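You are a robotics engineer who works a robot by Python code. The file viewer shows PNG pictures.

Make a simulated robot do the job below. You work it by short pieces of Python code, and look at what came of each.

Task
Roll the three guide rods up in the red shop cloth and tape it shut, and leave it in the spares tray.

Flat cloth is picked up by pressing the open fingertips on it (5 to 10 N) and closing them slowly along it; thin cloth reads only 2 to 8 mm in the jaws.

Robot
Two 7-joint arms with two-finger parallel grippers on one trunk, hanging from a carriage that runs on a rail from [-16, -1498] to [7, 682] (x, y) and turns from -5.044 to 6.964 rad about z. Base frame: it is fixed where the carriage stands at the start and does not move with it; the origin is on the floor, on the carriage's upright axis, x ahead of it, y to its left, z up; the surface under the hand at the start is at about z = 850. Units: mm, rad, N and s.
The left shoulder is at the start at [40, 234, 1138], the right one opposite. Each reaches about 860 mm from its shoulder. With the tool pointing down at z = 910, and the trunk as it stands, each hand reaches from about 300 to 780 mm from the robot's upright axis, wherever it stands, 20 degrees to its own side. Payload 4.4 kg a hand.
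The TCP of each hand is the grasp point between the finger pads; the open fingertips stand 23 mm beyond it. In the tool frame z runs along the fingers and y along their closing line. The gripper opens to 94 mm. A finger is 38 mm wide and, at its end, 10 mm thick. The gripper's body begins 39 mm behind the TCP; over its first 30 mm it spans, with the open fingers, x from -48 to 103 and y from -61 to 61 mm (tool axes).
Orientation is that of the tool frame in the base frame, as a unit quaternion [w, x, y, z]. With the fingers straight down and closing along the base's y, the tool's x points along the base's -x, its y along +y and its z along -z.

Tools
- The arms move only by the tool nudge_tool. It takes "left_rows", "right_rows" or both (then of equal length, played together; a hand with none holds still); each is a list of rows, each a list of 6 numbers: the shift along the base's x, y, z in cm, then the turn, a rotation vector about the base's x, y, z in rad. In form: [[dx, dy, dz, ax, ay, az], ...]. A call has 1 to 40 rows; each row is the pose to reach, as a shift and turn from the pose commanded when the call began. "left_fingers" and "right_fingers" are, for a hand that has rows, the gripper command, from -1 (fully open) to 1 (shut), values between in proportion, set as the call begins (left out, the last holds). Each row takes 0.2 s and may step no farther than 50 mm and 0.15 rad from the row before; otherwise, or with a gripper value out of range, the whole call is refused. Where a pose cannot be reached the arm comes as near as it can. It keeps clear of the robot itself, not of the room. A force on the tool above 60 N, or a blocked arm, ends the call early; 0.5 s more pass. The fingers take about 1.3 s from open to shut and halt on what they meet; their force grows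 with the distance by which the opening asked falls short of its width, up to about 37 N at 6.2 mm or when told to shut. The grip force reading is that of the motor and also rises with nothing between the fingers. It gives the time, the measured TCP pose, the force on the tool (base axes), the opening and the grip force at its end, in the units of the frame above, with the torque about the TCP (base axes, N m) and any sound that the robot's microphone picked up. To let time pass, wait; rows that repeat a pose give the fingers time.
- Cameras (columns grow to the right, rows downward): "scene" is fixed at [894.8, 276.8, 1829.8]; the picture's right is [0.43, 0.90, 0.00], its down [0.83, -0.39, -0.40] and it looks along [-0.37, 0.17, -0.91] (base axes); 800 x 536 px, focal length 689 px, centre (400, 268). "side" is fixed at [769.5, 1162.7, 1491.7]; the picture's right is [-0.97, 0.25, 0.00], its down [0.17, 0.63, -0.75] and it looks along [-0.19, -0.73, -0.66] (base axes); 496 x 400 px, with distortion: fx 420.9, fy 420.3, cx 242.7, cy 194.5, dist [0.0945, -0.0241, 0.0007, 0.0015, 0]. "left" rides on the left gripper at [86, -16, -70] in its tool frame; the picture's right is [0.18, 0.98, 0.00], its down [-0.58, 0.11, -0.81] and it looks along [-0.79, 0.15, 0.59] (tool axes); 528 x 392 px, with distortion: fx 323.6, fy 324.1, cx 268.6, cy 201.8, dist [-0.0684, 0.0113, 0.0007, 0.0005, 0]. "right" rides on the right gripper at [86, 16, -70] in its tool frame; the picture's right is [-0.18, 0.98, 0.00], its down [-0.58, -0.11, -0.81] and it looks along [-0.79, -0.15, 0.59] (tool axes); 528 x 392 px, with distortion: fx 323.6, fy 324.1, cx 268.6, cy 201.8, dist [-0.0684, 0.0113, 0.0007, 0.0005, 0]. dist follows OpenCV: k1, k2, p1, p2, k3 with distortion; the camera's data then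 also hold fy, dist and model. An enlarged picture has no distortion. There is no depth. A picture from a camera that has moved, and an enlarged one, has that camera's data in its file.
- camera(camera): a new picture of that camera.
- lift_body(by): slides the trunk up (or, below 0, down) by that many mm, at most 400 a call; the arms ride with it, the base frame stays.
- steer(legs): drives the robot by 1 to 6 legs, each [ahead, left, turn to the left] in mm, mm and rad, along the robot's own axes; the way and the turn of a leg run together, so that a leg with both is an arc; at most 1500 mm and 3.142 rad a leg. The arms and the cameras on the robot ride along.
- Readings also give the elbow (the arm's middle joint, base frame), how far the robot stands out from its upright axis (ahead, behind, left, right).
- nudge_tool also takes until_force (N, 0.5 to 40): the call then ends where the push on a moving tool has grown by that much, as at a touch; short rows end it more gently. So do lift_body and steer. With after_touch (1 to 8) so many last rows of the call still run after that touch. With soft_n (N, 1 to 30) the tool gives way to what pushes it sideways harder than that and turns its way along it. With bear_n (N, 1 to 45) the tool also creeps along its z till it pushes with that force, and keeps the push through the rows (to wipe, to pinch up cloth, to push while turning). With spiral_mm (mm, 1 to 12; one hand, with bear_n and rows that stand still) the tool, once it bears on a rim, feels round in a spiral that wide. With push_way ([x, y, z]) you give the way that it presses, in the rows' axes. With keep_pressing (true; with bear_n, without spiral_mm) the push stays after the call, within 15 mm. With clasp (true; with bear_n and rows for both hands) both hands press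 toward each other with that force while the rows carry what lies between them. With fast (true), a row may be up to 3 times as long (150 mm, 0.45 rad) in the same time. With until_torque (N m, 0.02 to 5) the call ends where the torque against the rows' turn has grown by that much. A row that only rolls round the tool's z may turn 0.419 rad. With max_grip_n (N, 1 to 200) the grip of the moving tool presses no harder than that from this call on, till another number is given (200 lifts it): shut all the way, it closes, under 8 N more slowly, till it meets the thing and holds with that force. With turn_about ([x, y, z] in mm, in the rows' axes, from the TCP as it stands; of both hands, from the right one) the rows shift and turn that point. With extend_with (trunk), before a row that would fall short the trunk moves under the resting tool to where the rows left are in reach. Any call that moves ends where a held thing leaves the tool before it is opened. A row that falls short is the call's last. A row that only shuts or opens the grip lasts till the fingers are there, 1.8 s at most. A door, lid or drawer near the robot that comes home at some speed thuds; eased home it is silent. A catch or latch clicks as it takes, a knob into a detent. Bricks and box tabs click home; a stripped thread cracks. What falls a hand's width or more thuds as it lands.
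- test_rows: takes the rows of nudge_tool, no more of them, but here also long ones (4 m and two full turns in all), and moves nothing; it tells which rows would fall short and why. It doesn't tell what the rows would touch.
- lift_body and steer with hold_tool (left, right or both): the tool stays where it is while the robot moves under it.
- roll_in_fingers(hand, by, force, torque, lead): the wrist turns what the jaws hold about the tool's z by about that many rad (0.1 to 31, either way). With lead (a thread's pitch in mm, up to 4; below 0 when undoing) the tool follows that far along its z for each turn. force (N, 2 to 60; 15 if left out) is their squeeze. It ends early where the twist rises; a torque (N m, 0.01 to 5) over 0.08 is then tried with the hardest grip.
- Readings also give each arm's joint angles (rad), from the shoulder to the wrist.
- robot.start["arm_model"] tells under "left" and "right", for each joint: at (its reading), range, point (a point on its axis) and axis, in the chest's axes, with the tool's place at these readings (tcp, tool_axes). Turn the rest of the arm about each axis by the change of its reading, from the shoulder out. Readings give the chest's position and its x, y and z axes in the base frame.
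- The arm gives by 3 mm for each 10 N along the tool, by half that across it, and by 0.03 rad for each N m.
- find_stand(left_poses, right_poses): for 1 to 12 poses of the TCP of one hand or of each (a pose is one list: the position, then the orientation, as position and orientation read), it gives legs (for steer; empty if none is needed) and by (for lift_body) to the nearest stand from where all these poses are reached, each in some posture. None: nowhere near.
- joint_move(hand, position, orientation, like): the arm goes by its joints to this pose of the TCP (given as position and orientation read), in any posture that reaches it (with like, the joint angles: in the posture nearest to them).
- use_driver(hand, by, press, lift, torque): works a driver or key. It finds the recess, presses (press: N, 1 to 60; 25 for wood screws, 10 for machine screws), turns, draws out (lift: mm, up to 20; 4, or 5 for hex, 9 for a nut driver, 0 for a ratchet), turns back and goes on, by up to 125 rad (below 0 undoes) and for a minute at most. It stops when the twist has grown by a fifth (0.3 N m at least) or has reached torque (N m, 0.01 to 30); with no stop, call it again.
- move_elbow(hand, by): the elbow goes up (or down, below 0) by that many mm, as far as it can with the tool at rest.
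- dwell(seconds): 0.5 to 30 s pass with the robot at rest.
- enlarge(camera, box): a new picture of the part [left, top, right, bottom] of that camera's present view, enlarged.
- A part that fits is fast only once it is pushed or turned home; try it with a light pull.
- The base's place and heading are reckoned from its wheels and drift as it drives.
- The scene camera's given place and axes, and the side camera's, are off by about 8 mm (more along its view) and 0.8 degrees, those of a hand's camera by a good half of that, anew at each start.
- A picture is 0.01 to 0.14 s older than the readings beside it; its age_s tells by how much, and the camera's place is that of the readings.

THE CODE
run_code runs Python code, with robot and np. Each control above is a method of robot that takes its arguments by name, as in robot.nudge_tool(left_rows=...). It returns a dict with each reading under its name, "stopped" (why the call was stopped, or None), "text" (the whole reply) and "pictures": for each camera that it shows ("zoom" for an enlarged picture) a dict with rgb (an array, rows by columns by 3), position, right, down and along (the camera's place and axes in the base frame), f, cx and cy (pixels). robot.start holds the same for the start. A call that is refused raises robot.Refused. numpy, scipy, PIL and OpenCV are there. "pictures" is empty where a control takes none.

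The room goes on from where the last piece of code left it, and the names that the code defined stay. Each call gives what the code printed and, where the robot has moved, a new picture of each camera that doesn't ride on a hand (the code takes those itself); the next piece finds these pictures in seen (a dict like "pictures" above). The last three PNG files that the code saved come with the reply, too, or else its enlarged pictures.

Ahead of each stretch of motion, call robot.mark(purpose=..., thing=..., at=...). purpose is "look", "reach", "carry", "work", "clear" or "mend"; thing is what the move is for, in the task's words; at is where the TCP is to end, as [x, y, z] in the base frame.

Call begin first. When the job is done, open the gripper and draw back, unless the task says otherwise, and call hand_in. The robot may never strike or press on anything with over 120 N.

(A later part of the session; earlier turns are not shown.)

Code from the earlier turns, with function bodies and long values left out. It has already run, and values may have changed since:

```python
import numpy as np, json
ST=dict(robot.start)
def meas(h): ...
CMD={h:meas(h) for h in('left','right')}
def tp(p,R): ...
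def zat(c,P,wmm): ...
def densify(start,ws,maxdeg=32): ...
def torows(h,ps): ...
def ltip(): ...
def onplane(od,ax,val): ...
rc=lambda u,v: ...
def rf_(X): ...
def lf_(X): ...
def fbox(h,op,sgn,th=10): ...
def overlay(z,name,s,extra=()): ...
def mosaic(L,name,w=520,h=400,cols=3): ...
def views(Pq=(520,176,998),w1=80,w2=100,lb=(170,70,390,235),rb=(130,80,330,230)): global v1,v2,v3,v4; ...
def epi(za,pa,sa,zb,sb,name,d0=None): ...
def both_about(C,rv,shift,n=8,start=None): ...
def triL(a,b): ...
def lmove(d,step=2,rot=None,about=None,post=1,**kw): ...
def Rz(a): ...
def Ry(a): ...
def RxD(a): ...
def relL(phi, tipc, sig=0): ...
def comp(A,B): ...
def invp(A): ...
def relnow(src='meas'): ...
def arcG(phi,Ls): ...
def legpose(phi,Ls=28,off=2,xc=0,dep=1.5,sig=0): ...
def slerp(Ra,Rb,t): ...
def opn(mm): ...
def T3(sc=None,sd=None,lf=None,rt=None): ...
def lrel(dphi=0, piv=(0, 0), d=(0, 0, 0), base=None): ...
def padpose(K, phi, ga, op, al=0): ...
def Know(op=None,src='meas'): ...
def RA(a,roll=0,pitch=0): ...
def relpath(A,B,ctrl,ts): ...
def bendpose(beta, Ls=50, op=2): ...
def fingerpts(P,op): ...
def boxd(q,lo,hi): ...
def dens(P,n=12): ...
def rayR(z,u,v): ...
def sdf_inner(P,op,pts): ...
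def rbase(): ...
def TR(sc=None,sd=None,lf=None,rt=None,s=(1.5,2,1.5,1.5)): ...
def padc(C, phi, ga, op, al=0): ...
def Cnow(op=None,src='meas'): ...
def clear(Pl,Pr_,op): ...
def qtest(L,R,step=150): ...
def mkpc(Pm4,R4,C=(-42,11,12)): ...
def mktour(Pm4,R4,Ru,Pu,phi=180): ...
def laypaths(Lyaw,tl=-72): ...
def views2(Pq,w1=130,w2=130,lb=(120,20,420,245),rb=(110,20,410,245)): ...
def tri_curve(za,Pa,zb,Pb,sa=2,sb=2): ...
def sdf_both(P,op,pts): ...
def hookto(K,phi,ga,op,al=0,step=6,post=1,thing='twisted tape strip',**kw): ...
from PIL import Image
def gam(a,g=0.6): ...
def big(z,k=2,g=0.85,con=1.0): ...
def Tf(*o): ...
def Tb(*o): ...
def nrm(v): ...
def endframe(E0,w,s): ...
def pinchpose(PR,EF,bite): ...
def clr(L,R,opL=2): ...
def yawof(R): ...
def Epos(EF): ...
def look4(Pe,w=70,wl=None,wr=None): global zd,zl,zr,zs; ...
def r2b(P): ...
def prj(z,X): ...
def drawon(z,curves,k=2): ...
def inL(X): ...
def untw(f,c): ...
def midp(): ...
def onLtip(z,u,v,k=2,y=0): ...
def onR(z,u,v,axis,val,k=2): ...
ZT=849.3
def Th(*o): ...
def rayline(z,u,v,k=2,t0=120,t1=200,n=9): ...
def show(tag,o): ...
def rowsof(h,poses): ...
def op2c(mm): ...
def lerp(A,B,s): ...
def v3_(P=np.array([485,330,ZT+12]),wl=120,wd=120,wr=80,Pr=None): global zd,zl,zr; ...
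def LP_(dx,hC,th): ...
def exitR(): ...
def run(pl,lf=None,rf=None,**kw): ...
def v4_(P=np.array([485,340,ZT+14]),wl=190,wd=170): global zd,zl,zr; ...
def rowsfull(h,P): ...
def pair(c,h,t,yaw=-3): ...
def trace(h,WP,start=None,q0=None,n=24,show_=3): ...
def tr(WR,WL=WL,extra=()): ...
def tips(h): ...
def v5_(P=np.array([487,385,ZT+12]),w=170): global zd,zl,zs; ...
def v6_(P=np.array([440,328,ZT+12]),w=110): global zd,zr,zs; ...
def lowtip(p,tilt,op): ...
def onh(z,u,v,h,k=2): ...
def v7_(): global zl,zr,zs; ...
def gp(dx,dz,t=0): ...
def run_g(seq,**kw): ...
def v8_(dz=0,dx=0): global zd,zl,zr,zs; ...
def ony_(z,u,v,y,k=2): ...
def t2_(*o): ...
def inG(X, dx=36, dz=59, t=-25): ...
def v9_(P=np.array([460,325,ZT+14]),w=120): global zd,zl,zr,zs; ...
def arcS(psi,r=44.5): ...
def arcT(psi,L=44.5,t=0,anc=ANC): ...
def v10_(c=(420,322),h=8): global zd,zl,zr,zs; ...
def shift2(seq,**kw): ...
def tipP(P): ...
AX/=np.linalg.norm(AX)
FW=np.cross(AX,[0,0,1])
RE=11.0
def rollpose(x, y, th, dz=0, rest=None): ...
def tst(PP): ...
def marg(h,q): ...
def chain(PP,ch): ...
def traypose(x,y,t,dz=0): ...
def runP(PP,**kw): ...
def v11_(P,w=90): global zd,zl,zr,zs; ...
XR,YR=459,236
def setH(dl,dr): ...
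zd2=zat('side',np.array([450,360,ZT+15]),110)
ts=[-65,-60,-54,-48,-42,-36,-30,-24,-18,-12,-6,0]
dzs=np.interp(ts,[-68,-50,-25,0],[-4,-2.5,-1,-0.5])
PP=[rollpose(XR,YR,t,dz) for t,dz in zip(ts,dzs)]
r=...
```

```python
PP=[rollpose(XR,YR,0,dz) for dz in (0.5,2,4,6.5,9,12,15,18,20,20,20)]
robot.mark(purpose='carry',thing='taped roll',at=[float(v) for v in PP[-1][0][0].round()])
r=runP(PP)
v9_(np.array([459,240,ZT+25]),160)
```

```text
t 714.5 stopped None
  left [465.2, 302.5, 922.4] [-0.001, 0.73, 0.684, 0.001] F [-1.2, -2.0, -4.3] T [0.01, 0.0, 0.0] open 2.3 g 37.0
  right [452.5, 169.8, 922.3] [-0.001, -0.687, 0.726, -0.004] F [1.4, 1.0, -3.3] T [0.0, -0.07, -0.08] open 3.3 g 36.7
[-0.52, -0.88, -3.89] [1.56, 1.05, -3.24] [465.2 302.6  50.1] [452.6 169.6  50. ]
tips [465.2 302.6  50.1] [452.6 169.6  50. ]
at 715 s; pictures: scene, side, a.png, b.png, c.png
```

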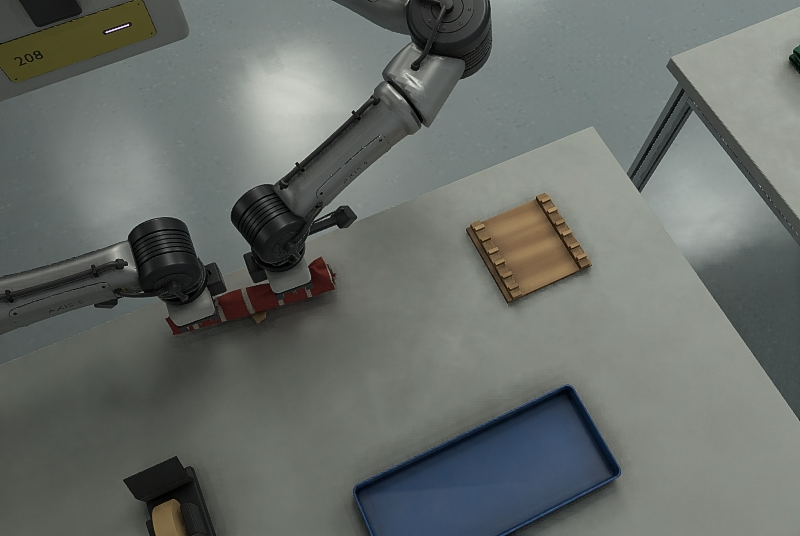

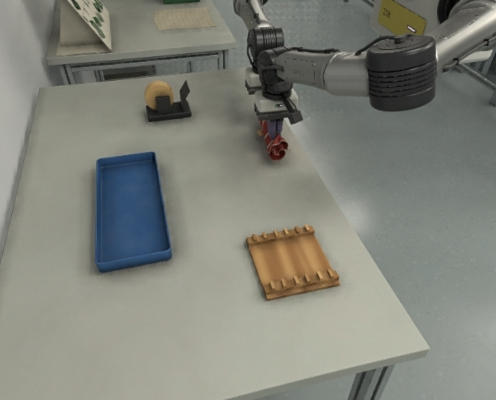

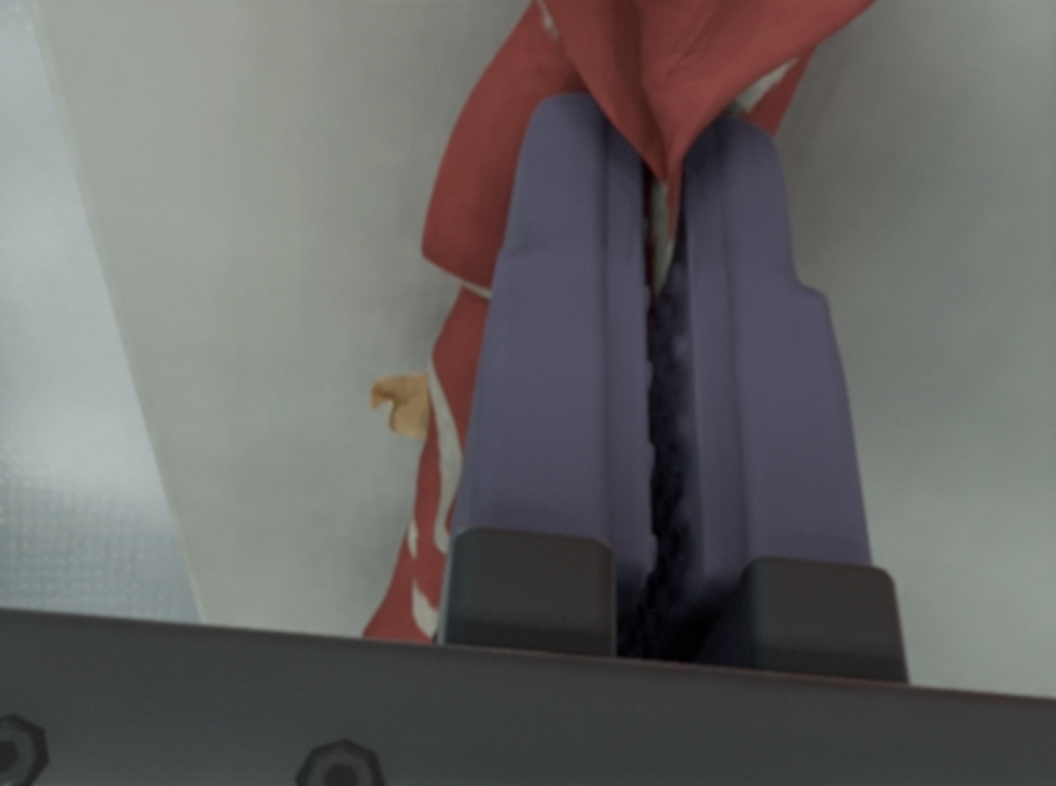

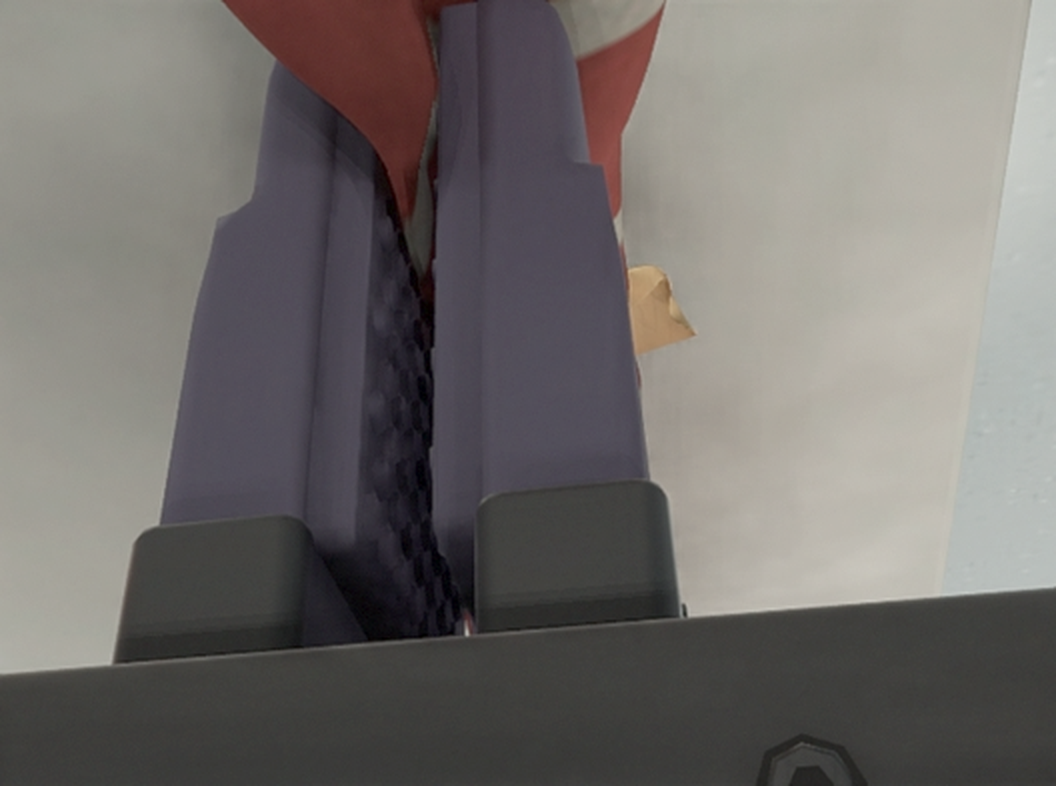

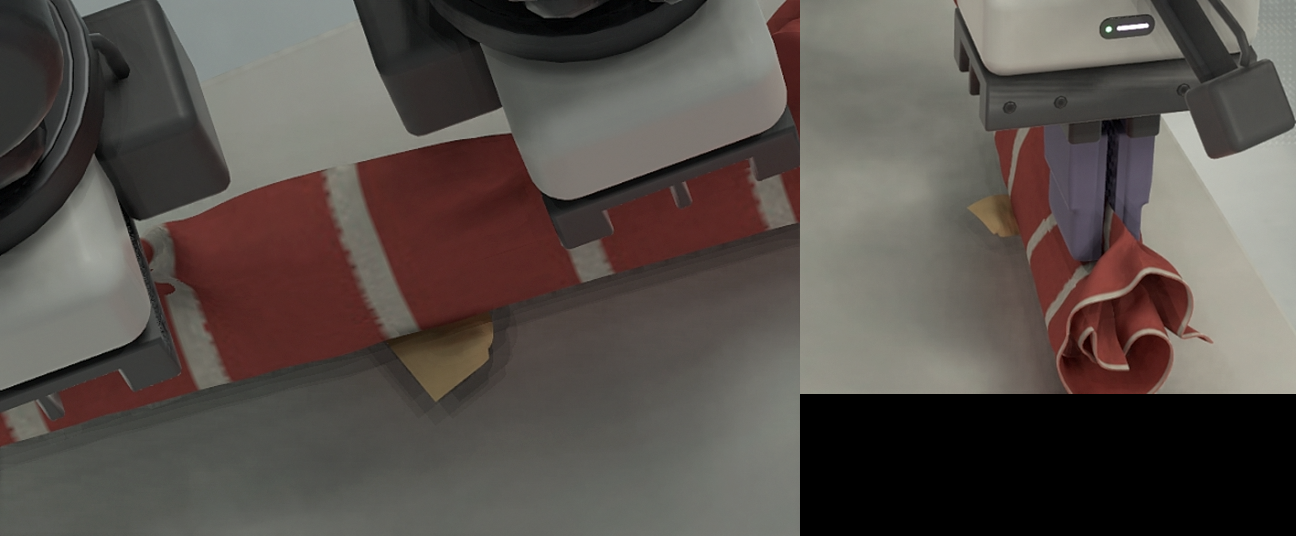

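```python
zl=zat('left',np.array([437,243,ZT+22]),70); zr=zat('right',np.array([432,238,ZT+22]),70)
big(zl,2,0.6).save('a.png'); big(zr,2,0.6).save('b.png')
zd=zat('side',np.array([455,330,ZT+35]),130); big(zd,2,0.6).save('c.png')
```

```text
at 715 s; pictures: a.png, b.png, c.png
```

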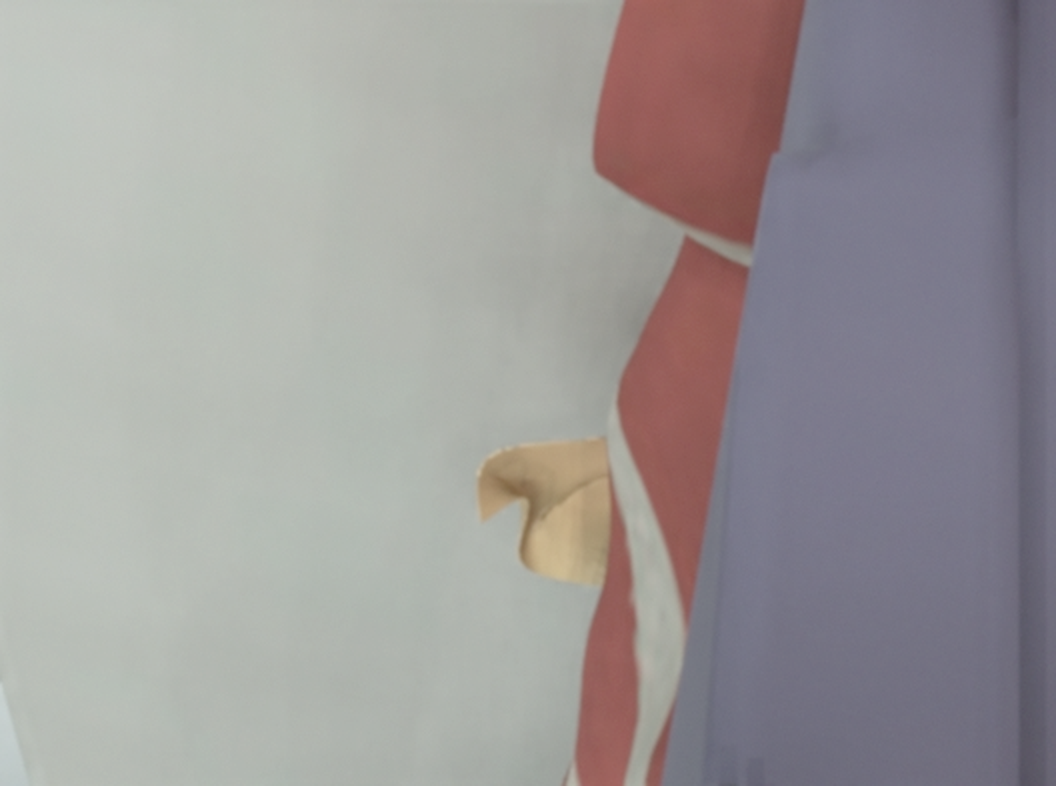

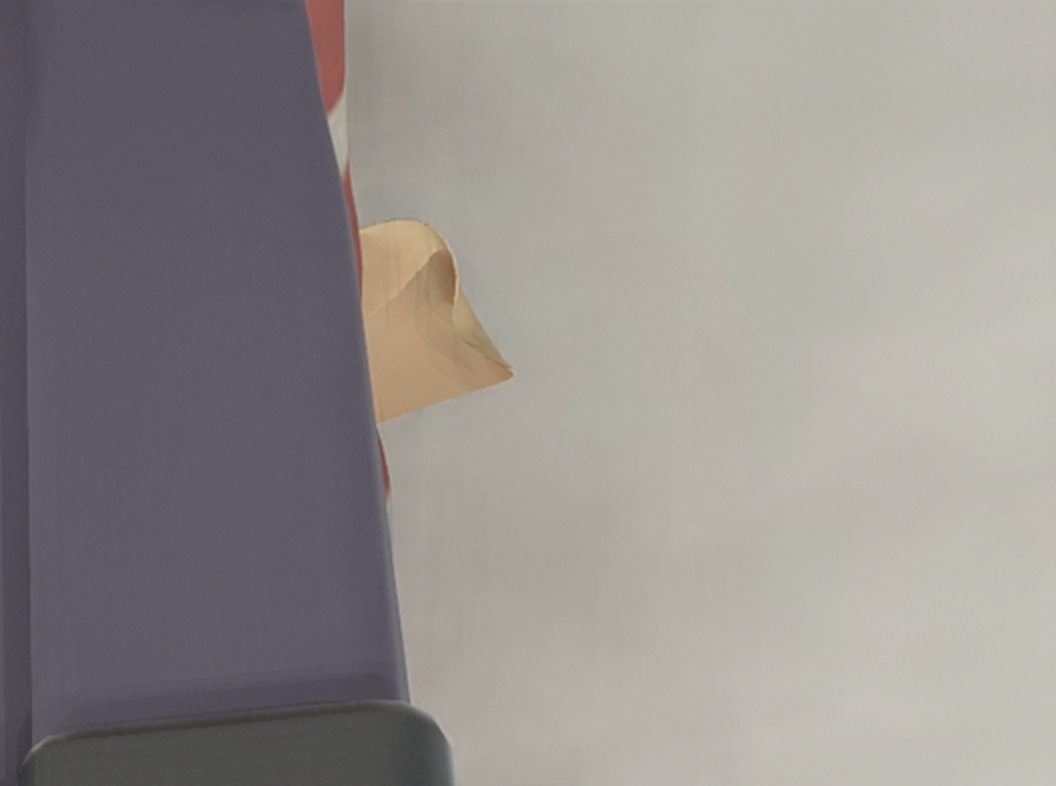

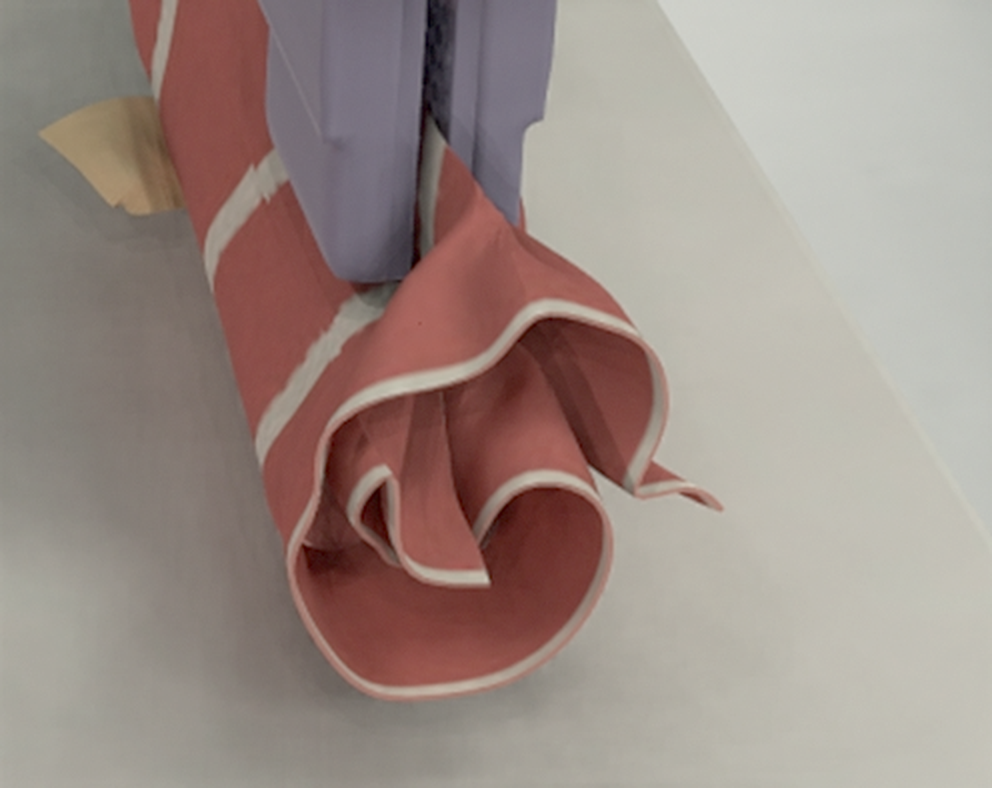

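```python
def rp2(phi,th,dz=0.6,ex=0,x=None,y=None):
    x=XR if x is None else x; y=YR if y is None else y
    A=rollpose(x,y,phi,dz); B=rollpose(x,y,th,dz)
    return [tp(a[0]+a[1].apply([0,0,23])+FW*ex,b[1]) for a,b in zip(A,B)]
def tipof(P): return [(p+R.apply([0,0,23])-[0,0,ZT]).round(1) for p,R in P]
print(RE,FW,AX)
for phi,th in [(0,0),(30,25),(60,40),(80,44),(90,45),(100,45),(105,45),(-68,-68),(-85,-68),(-95,-68),(-100,-68)]:
    print(phi,th,tipof(rp2(phi,th)))
print(t2_((zl,482,520,2),(zr,513,375,2)))
zs=zat('scene',np.array([480,243,ZT+20]),70); big(zs,1,0.6).save('a.png')
```

```text
11.0 [ 1.   -0.08  0.  ] [0.08 1.   0.  ]
0 0 [array([463.6, 301.9,  32.3]), array([454.2, 170.1,  30.2])]
30 25 [array([480.6, 300.6,  33.3]), array([470.1, 168.9,  31. ])]
60 40 [array([496.7, 299.3,  28.5]), array([485.1, 167.7,  26.6])]
80 44 [array([505.5, 298.6,  22.7]), array([493.3, 167.1,  21.4])]
90 45 [array([509. , 298.4,  19.2]), array([496.6, 166.8,  18.2])]
100 45 [array([511.9, 298.1,  15.5]), array([499.4, 166.6,  14.9])]
105 45 [array([513.1, 298. ,  13.5]), array([500.6, 166.5,  13.2])]
-68 -68 [array([427.4, 304.7,  25.3]), array([419.5, 172.8,  25.4])]
-85 -68 [array([420.8, 305.2,  19.8]), array([412.8, 173.3,  20.6])]
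-95 -68 [array([417.8, 305.5,  16.2]), array([409.6, 173.6,  17.3])]
-100 -68 [array([416.5, 305.6,  14.3]), array([408.3, 173.7,  15.6])]
(array([432.9, 231.9,  24.4]), [0.3, 0.3])
at 715 s; pictures: a.png
```

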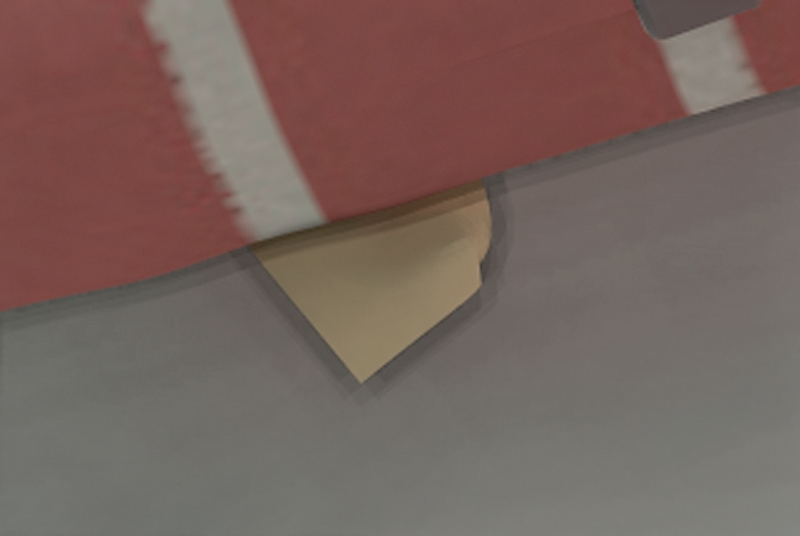

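```python
print(t2_((zs,361,383,1),(zd,42,135,2)), t2_((zs,481,287,1),(zd,112,202,2)))
down=[rollpose(XR,YR,0,dz) for dz in (17,13,9,6,3.5,2)]
phis=[4,10,18,26,34,42,50,58,66,74,82,89,95,100,103]
ths=[45*np.tanh(p/45)/np.tanh(103/45) for p in phis]
FWD=[rp2(p,t,dz=np.interp(p,[0,30,103],[0.6,-0.5,-1])) for p,t in zip(phis,ths)]
print(np.round(ths)); print(tst(down+FWD)); print(tipof(FWD[-1]))
```

```text
(array([490.6, 235.5,  23.7]), [0.0, 0.0]) (array([484.8, 249.8,  20.7]), [0.2, 0.2])
[ 4. 10. 17. 24. 29. 34. 37. 39. 41. 43. 44. 44. 45. 45. 45.]
every row is in reach
[array([512.6, 298.1,  12.7]), array([500.1, 166.5,  12.3])]
at 715 s; pictures: scene, side
```

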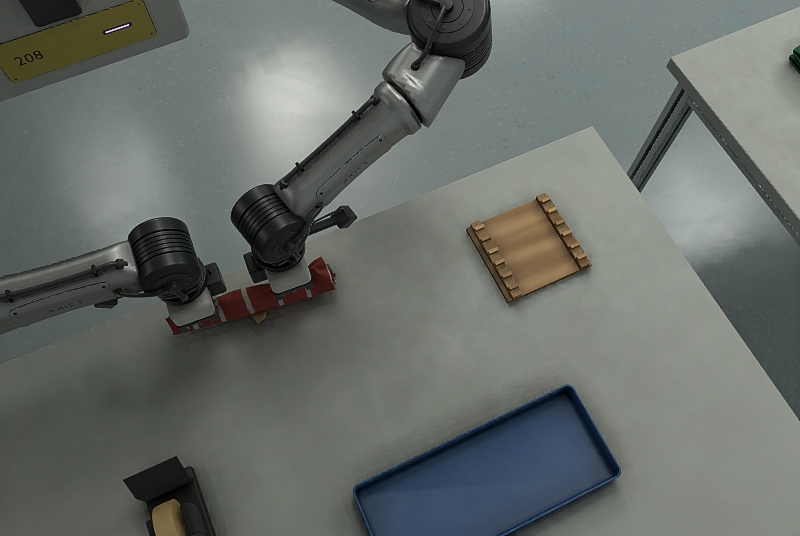

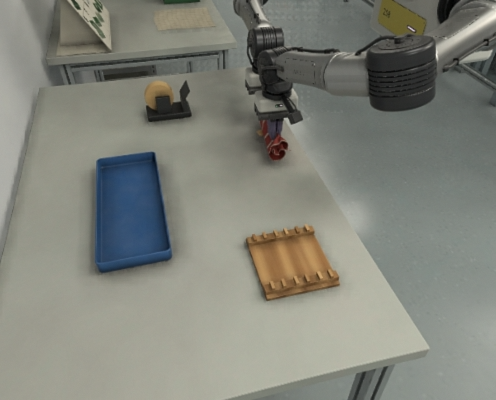

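```python
robot.mark(purpose='work',thing='tape on the roll',at=[float(v) for v in FWD[-1][0][0].round()])
r=runP(down+FWD+[FWD[-1]]*2,until_force=11)
print(r['stopped'])
v9_(np.array([478,240,ZT+10]),160)
```

```text
t 718.5 stopped stopped in row 16 (left hand): the force on the tool changed by as much as was asked; the commanded pose now lies on the row's line, as far along as the tool got
  left [511.1, 298.2, 899.9] [-0.248, 0.689, 0.641, -0.23] F [-1.9, -0.7, 1.9] T [-0.01, 0.05, -0.04] open 2.3 g 36.4
  right [496.7, 167.3, 895.7] [-0.226, -0.65, 0.684, 0.242] F [1.0, 1.3, -2.7] T [0.02, -0.09, -0.13] open 3.3 g 37.2
None None [496.5 299.3  32.9] [482.4 168.2  28.4]
stopped in row 16 (left hand): the force on the tool changed by as much as was asked; the commanded pose now lies on the row's line, as far along as the tool got
tips [496.5 299.3  32.9] [482.4 168.2  28.4]
at 719 s; pictures: scene, side, a.png, b.png, c.png
```

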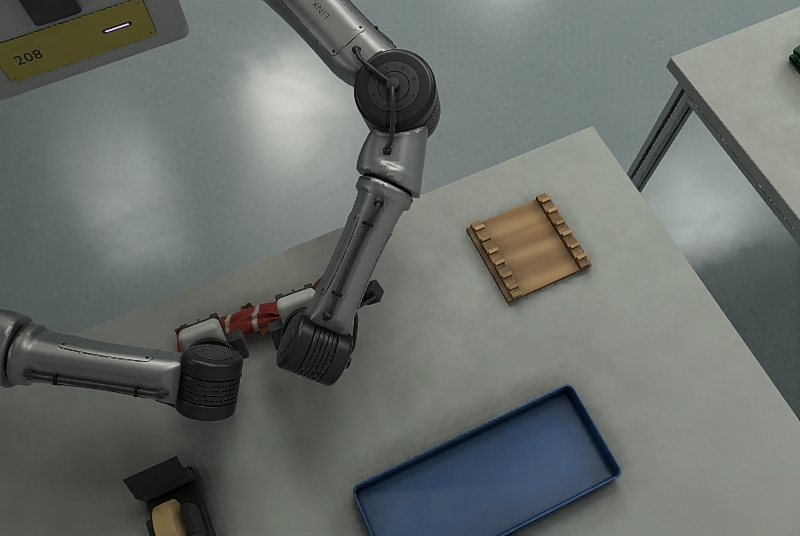

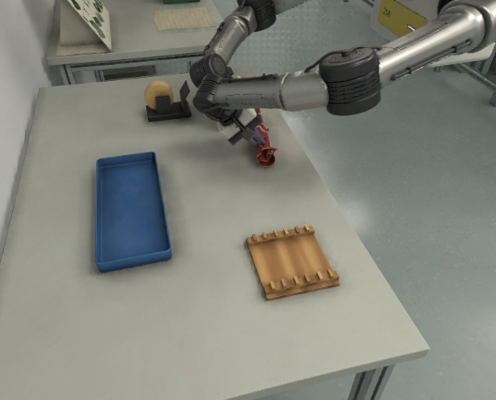

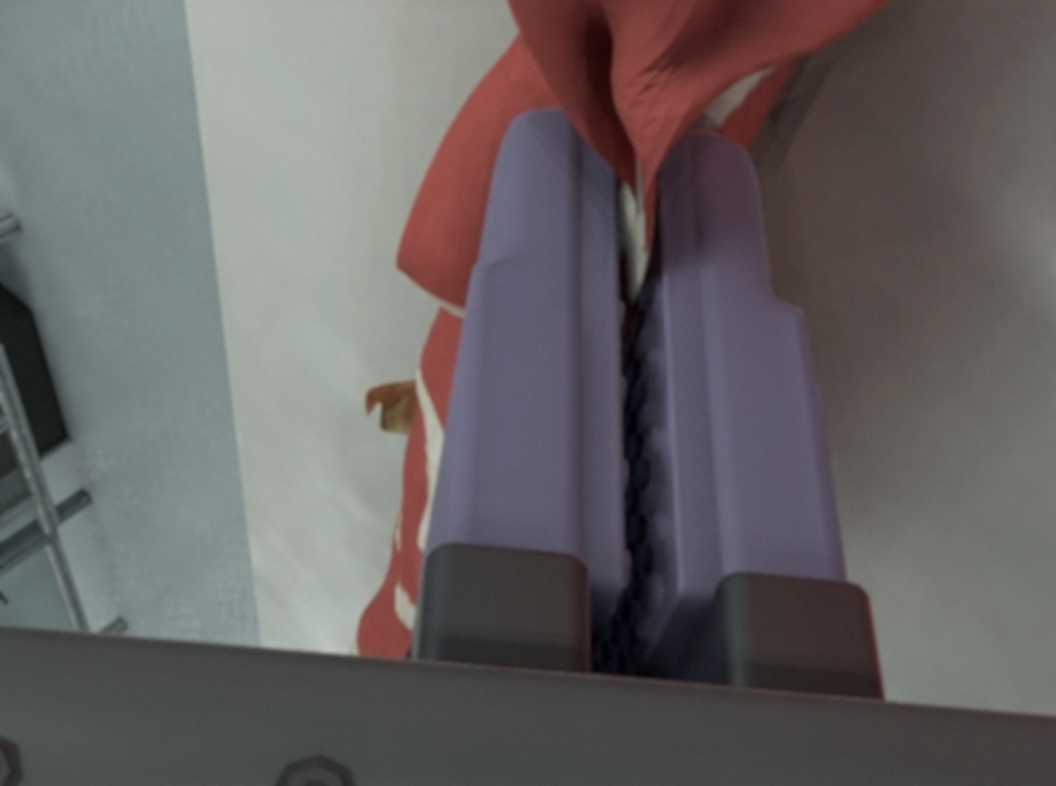

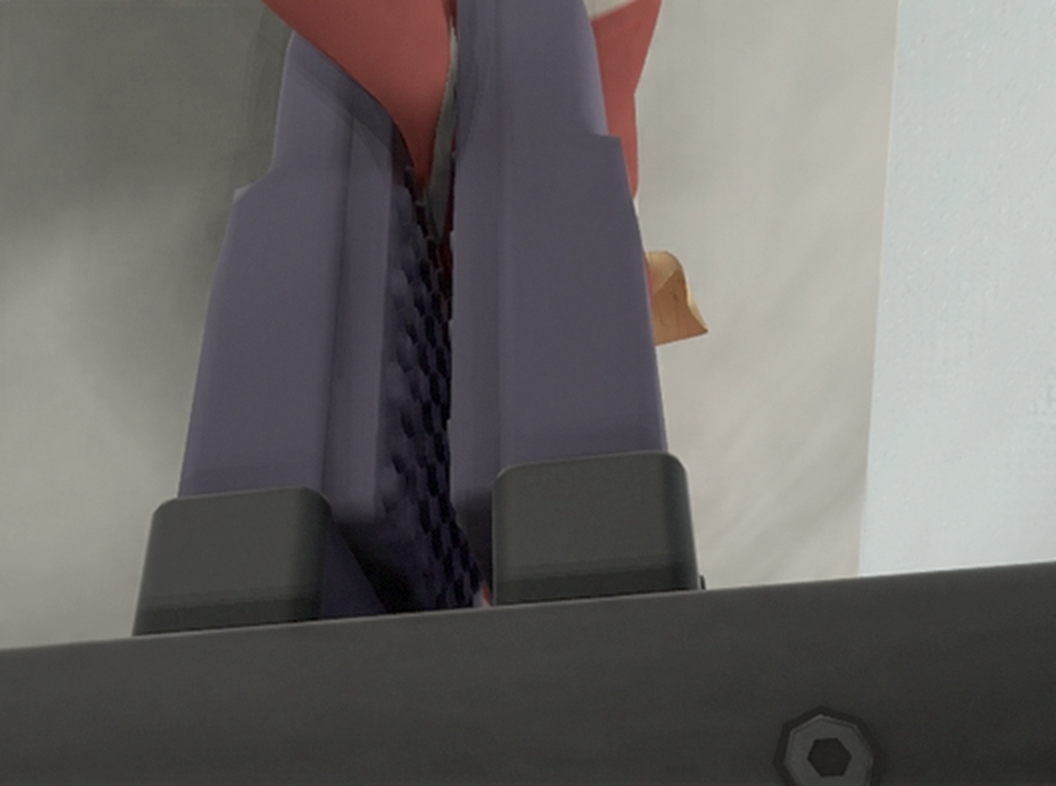

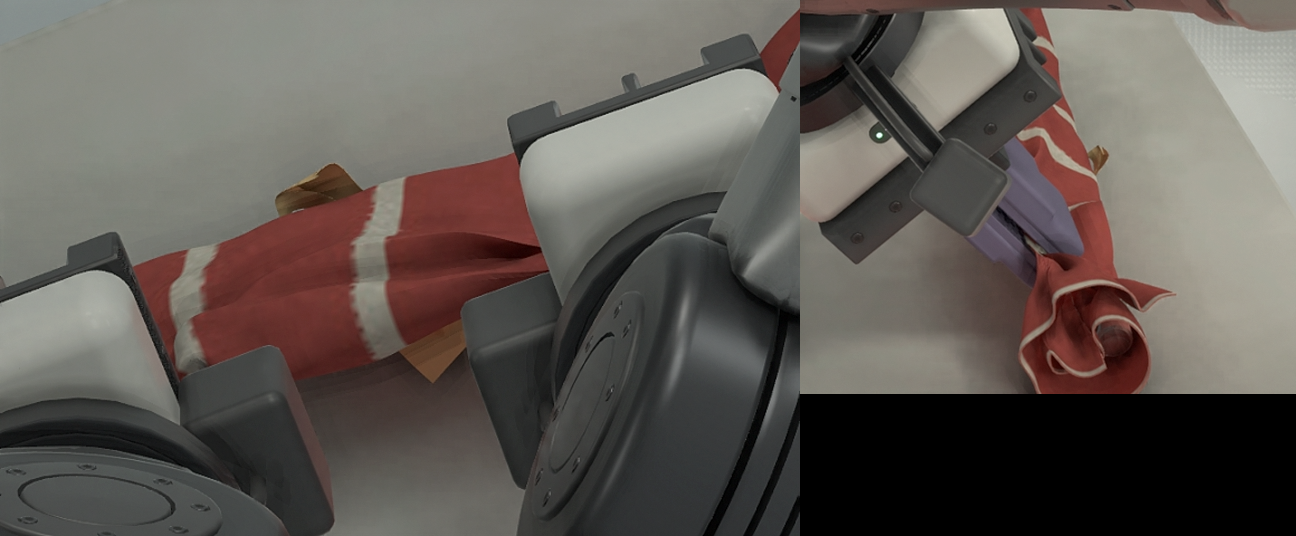

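```python
print('tail tip',onh(zs,433,382,1,1), 'cloth front edge',onh(zs,400,350,12,1),onh(zs,300,378,12,1))
print('rear end', t2_((zs,333,163,1),(zd,1103-800,147,1)))
print(CMD['left'][0]+CMD['left'][1].apply([0,0,23])-[0,0,ZT],CMD['right'][0]+CMD['right'][1].apply([0,0,23])-[0,0,ZT])
zd=zat('side',np.array([482,350,ZT+20]),100); big(zd,2,0.55).save('a.png')
zs=zat('scene',np.array([475,240,ZT+15]),90); big(zs,1,0.55).save('b.png')
```

```text
tail tip [501.8 236.4   1. ] cloth front edge [496.  232.9  12. ] [492.7 210.7  12. ]
rear end (array([456.1, 235.7,  29. ]), [0.5, 0.5])
[495.32 299.43  27.89] [483.02 167.86  26.25]
at 719 s; pictures: a.png, b.png
```

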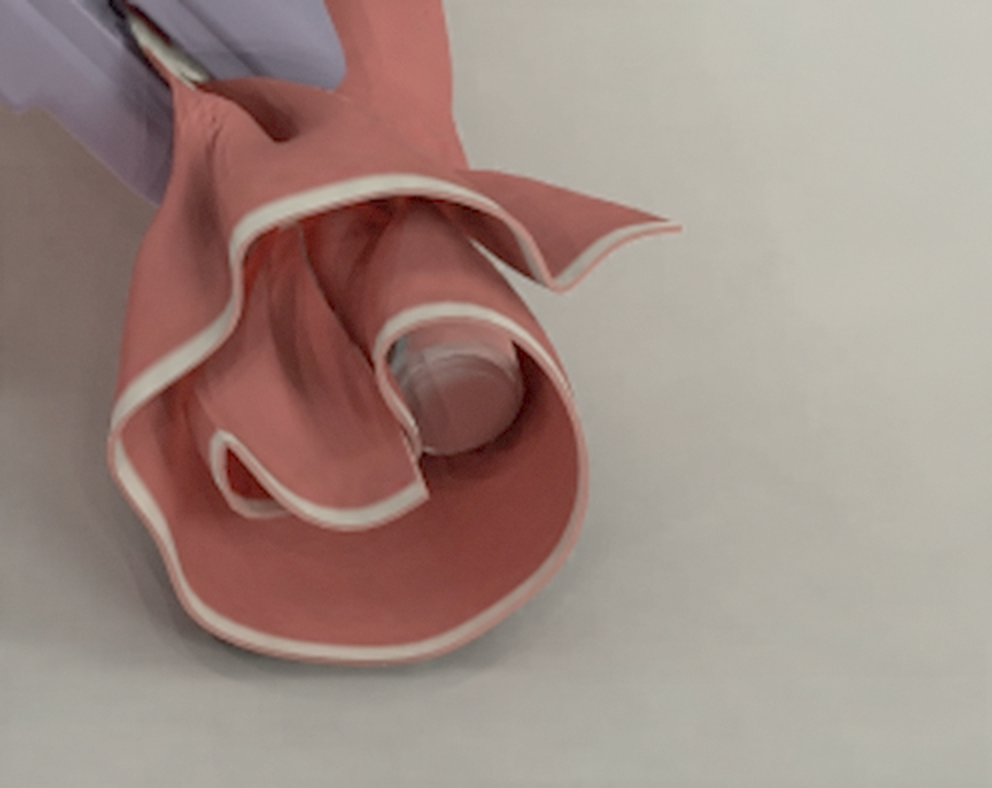

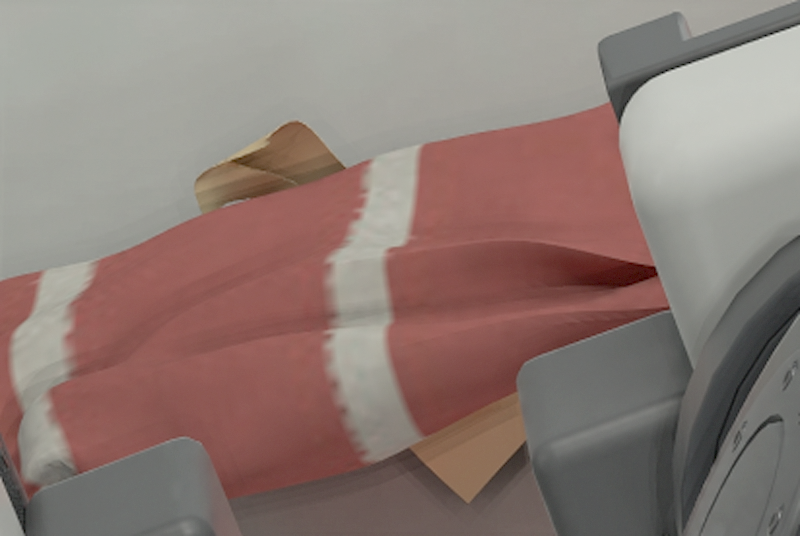

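```python
P=np.array([463,232,ZT+22])
zs=zat('scene',P,50); big(zs,1,0.55).save('a.png')
zd=zat('side',P,60); big(zd,2,0.55).save('b.png')
zl=zat('left',P,50); zr=zat('right',P,50)
Image.fromarray(np.hstack([np.array(big(zl,1,0.55)),np.array(big(zr,1,0.6))])).save('c.png')
```

```text
at 719 s; pictures: a.png, b.png, c.png
```

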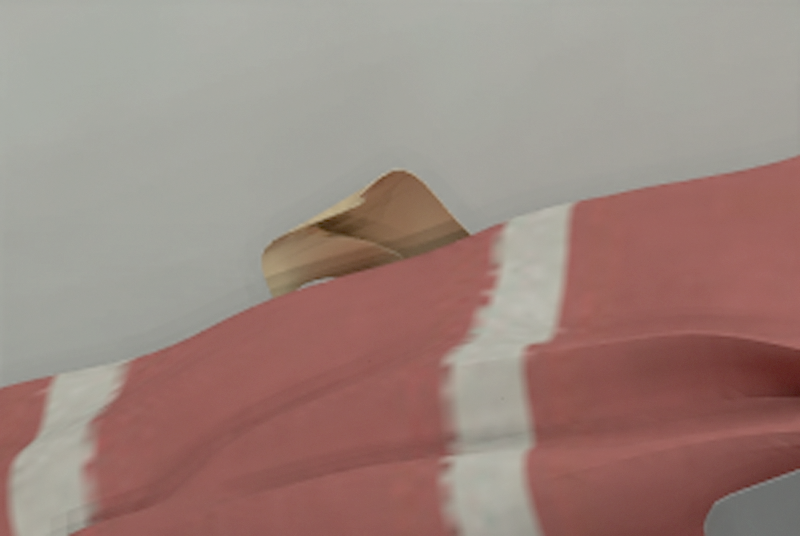

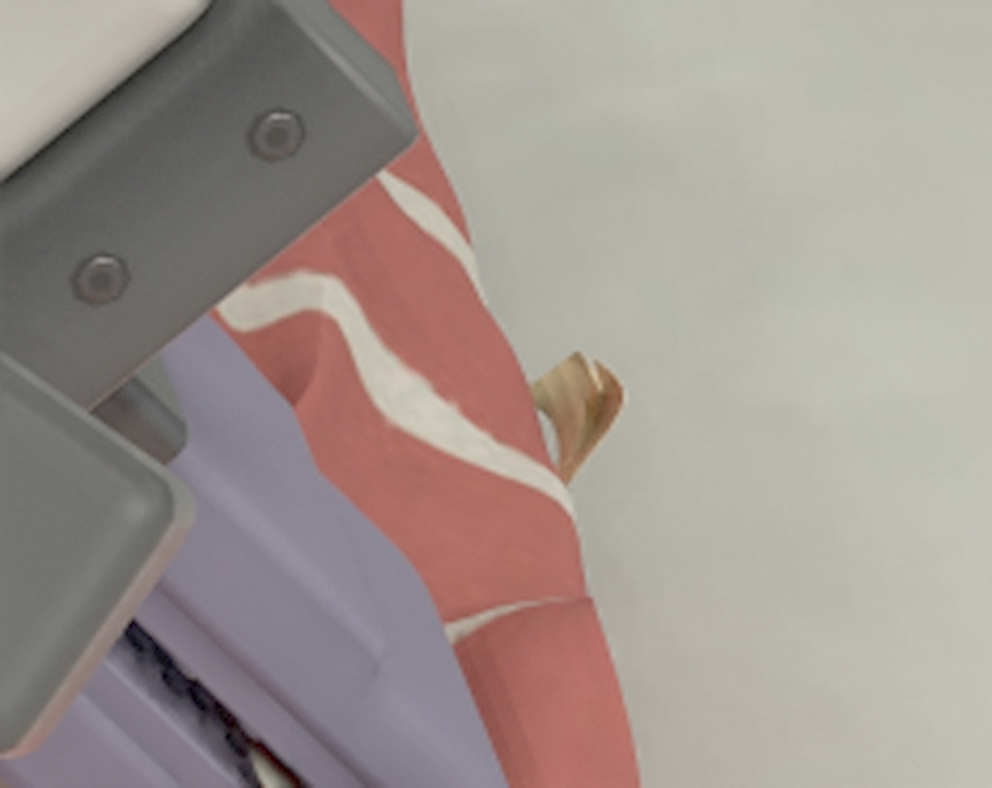

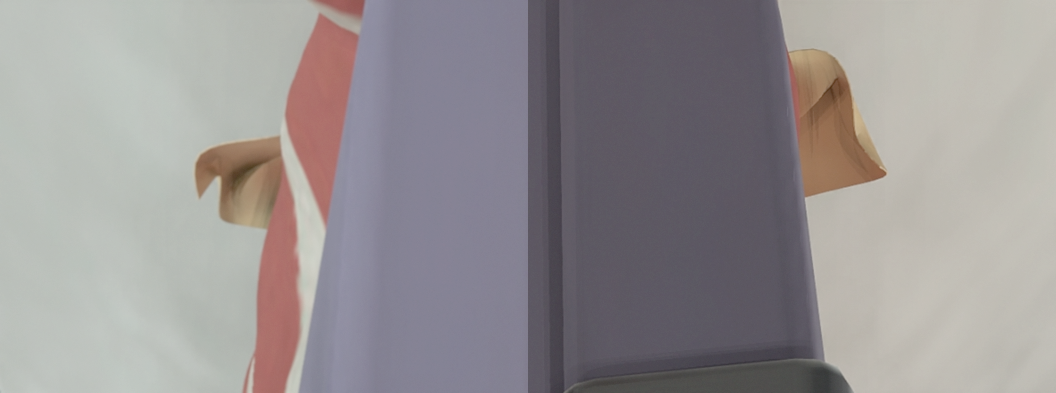

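```python
for h in('left','right'): CMD[h]=meas(h)
XR,YR=468.5,235.3
print(tipof(rollpose(XR,YR,39,0.6)),tips('left'),tips('right'))
ts=list(np.arange(33,-86,-6.0))+[-85]
dzs=np.interp(ts,[-85,-68,-50,-25,0,39],[-3.5,-3.5,-2,-0.3,0.8,0.8])
BK=[rollpose(XR,YR,t,dz) for t,dz in zip(ts,dzs)]
print(len(BK),tst(BK)); print(tipof(BK[-1]))
print(ST['left_joints'] if 'left_joints' in ST else [k for k in ST])
```

```text
[array([495.2, 299.5,  32.5]), array([484.3, 167.8,  30.2])] [496.5 299.3  32.9] [482.4 168.2  28.4]
21 every row is in reach
[array([430.3, 304.5,  15.7]), array([422.3, 172.6,  16.5])]
['stopped', 'text', 'clock', 'left_position', 'left_orientation', 'left_contact_force', 'left_wrist_torque', 'left_opening', 'left_gripper_force', 'left_joint angles', 'left_elbow', 'right_position', 'right_orientation', 'right_contact_force', 'right_wrist_torque', 'right_opening', 'right_gripper_force', 'right_joint angles', 'right_elbow', 'trunk travel left (down, up)', 'robot x, y, heading', 'stands out', 'chest position', 'chest axes', 'pictures', 'arm_model', "left joints allow a turn about the tool's z of", "right joints allow a turn about the tool's z of", 'left_mean force', 'right_mean force', 'left hand out of reach, approached as far as the arm can', 'stopped in row 7 (left hand)', 'stopped in row 6 (left hand)', 'stops so far', 'stopped in row 5 (left hand)', 'stopped in row 4 (left hand)', 'stopped in row 3 (right hand)', 'stopped in row 2 (left hand)', 'stopped in row 16 (left hand)', 'stopped in row 17 (left hand)', 'stopped in row 8 (left hand)']
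at 719 s; pictures: scene, side
```

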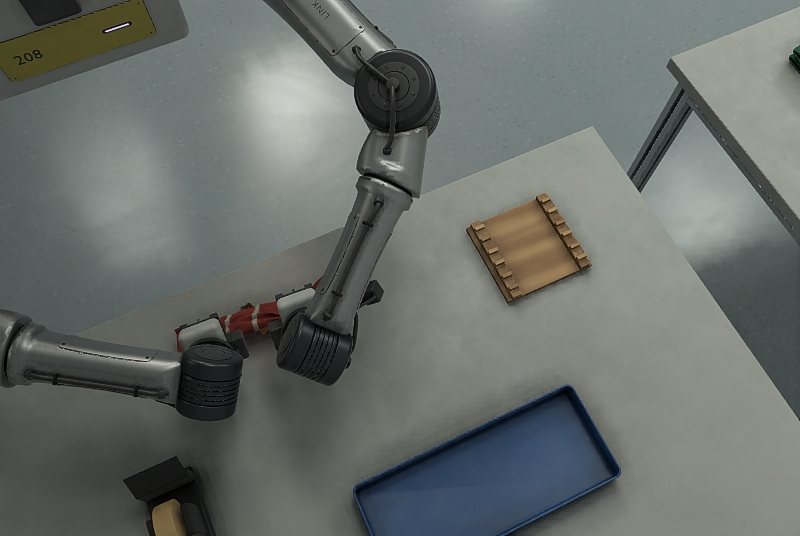

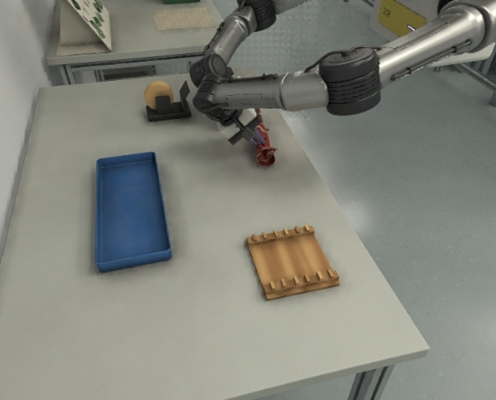

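```python
robot.mark(purpose='work',thing='tape on the roll',at=[float(v) for v in BK[-1][0][0].round()])
r=runP(BK+[BK[-1]]*2,until_force=10)
print(r['stopped'])
v9_(np.array([452,240,ZT+15]),110)
```

```text
t 724.3 stopped None
  left [407.3, 308.7, 865.2] [0.5, 0.537, 0.506, 0.454] F [-0.4, -2.5, -1.3] T [0.06, 0.15, -0.04] open 2.5 g 37.1
  right [399.2, 174.3, 867.7] [0.451, -0.506, 0.539, -0.501] F [0.2, 1.1, -1.0] T [0.03, 0.09, -0.01] open 3.5 g 37.3
[-0.05, -1.54, -1.49] [0.89, 0.62, -0.32] [430.1 306.9  13.9] [422.  172.4  16.3]
None
tips [430.1 306.9  13.9] [422.  172.4  16.3]
at 724 s; pictures: scene, side, a.png, b.png, c.png
```

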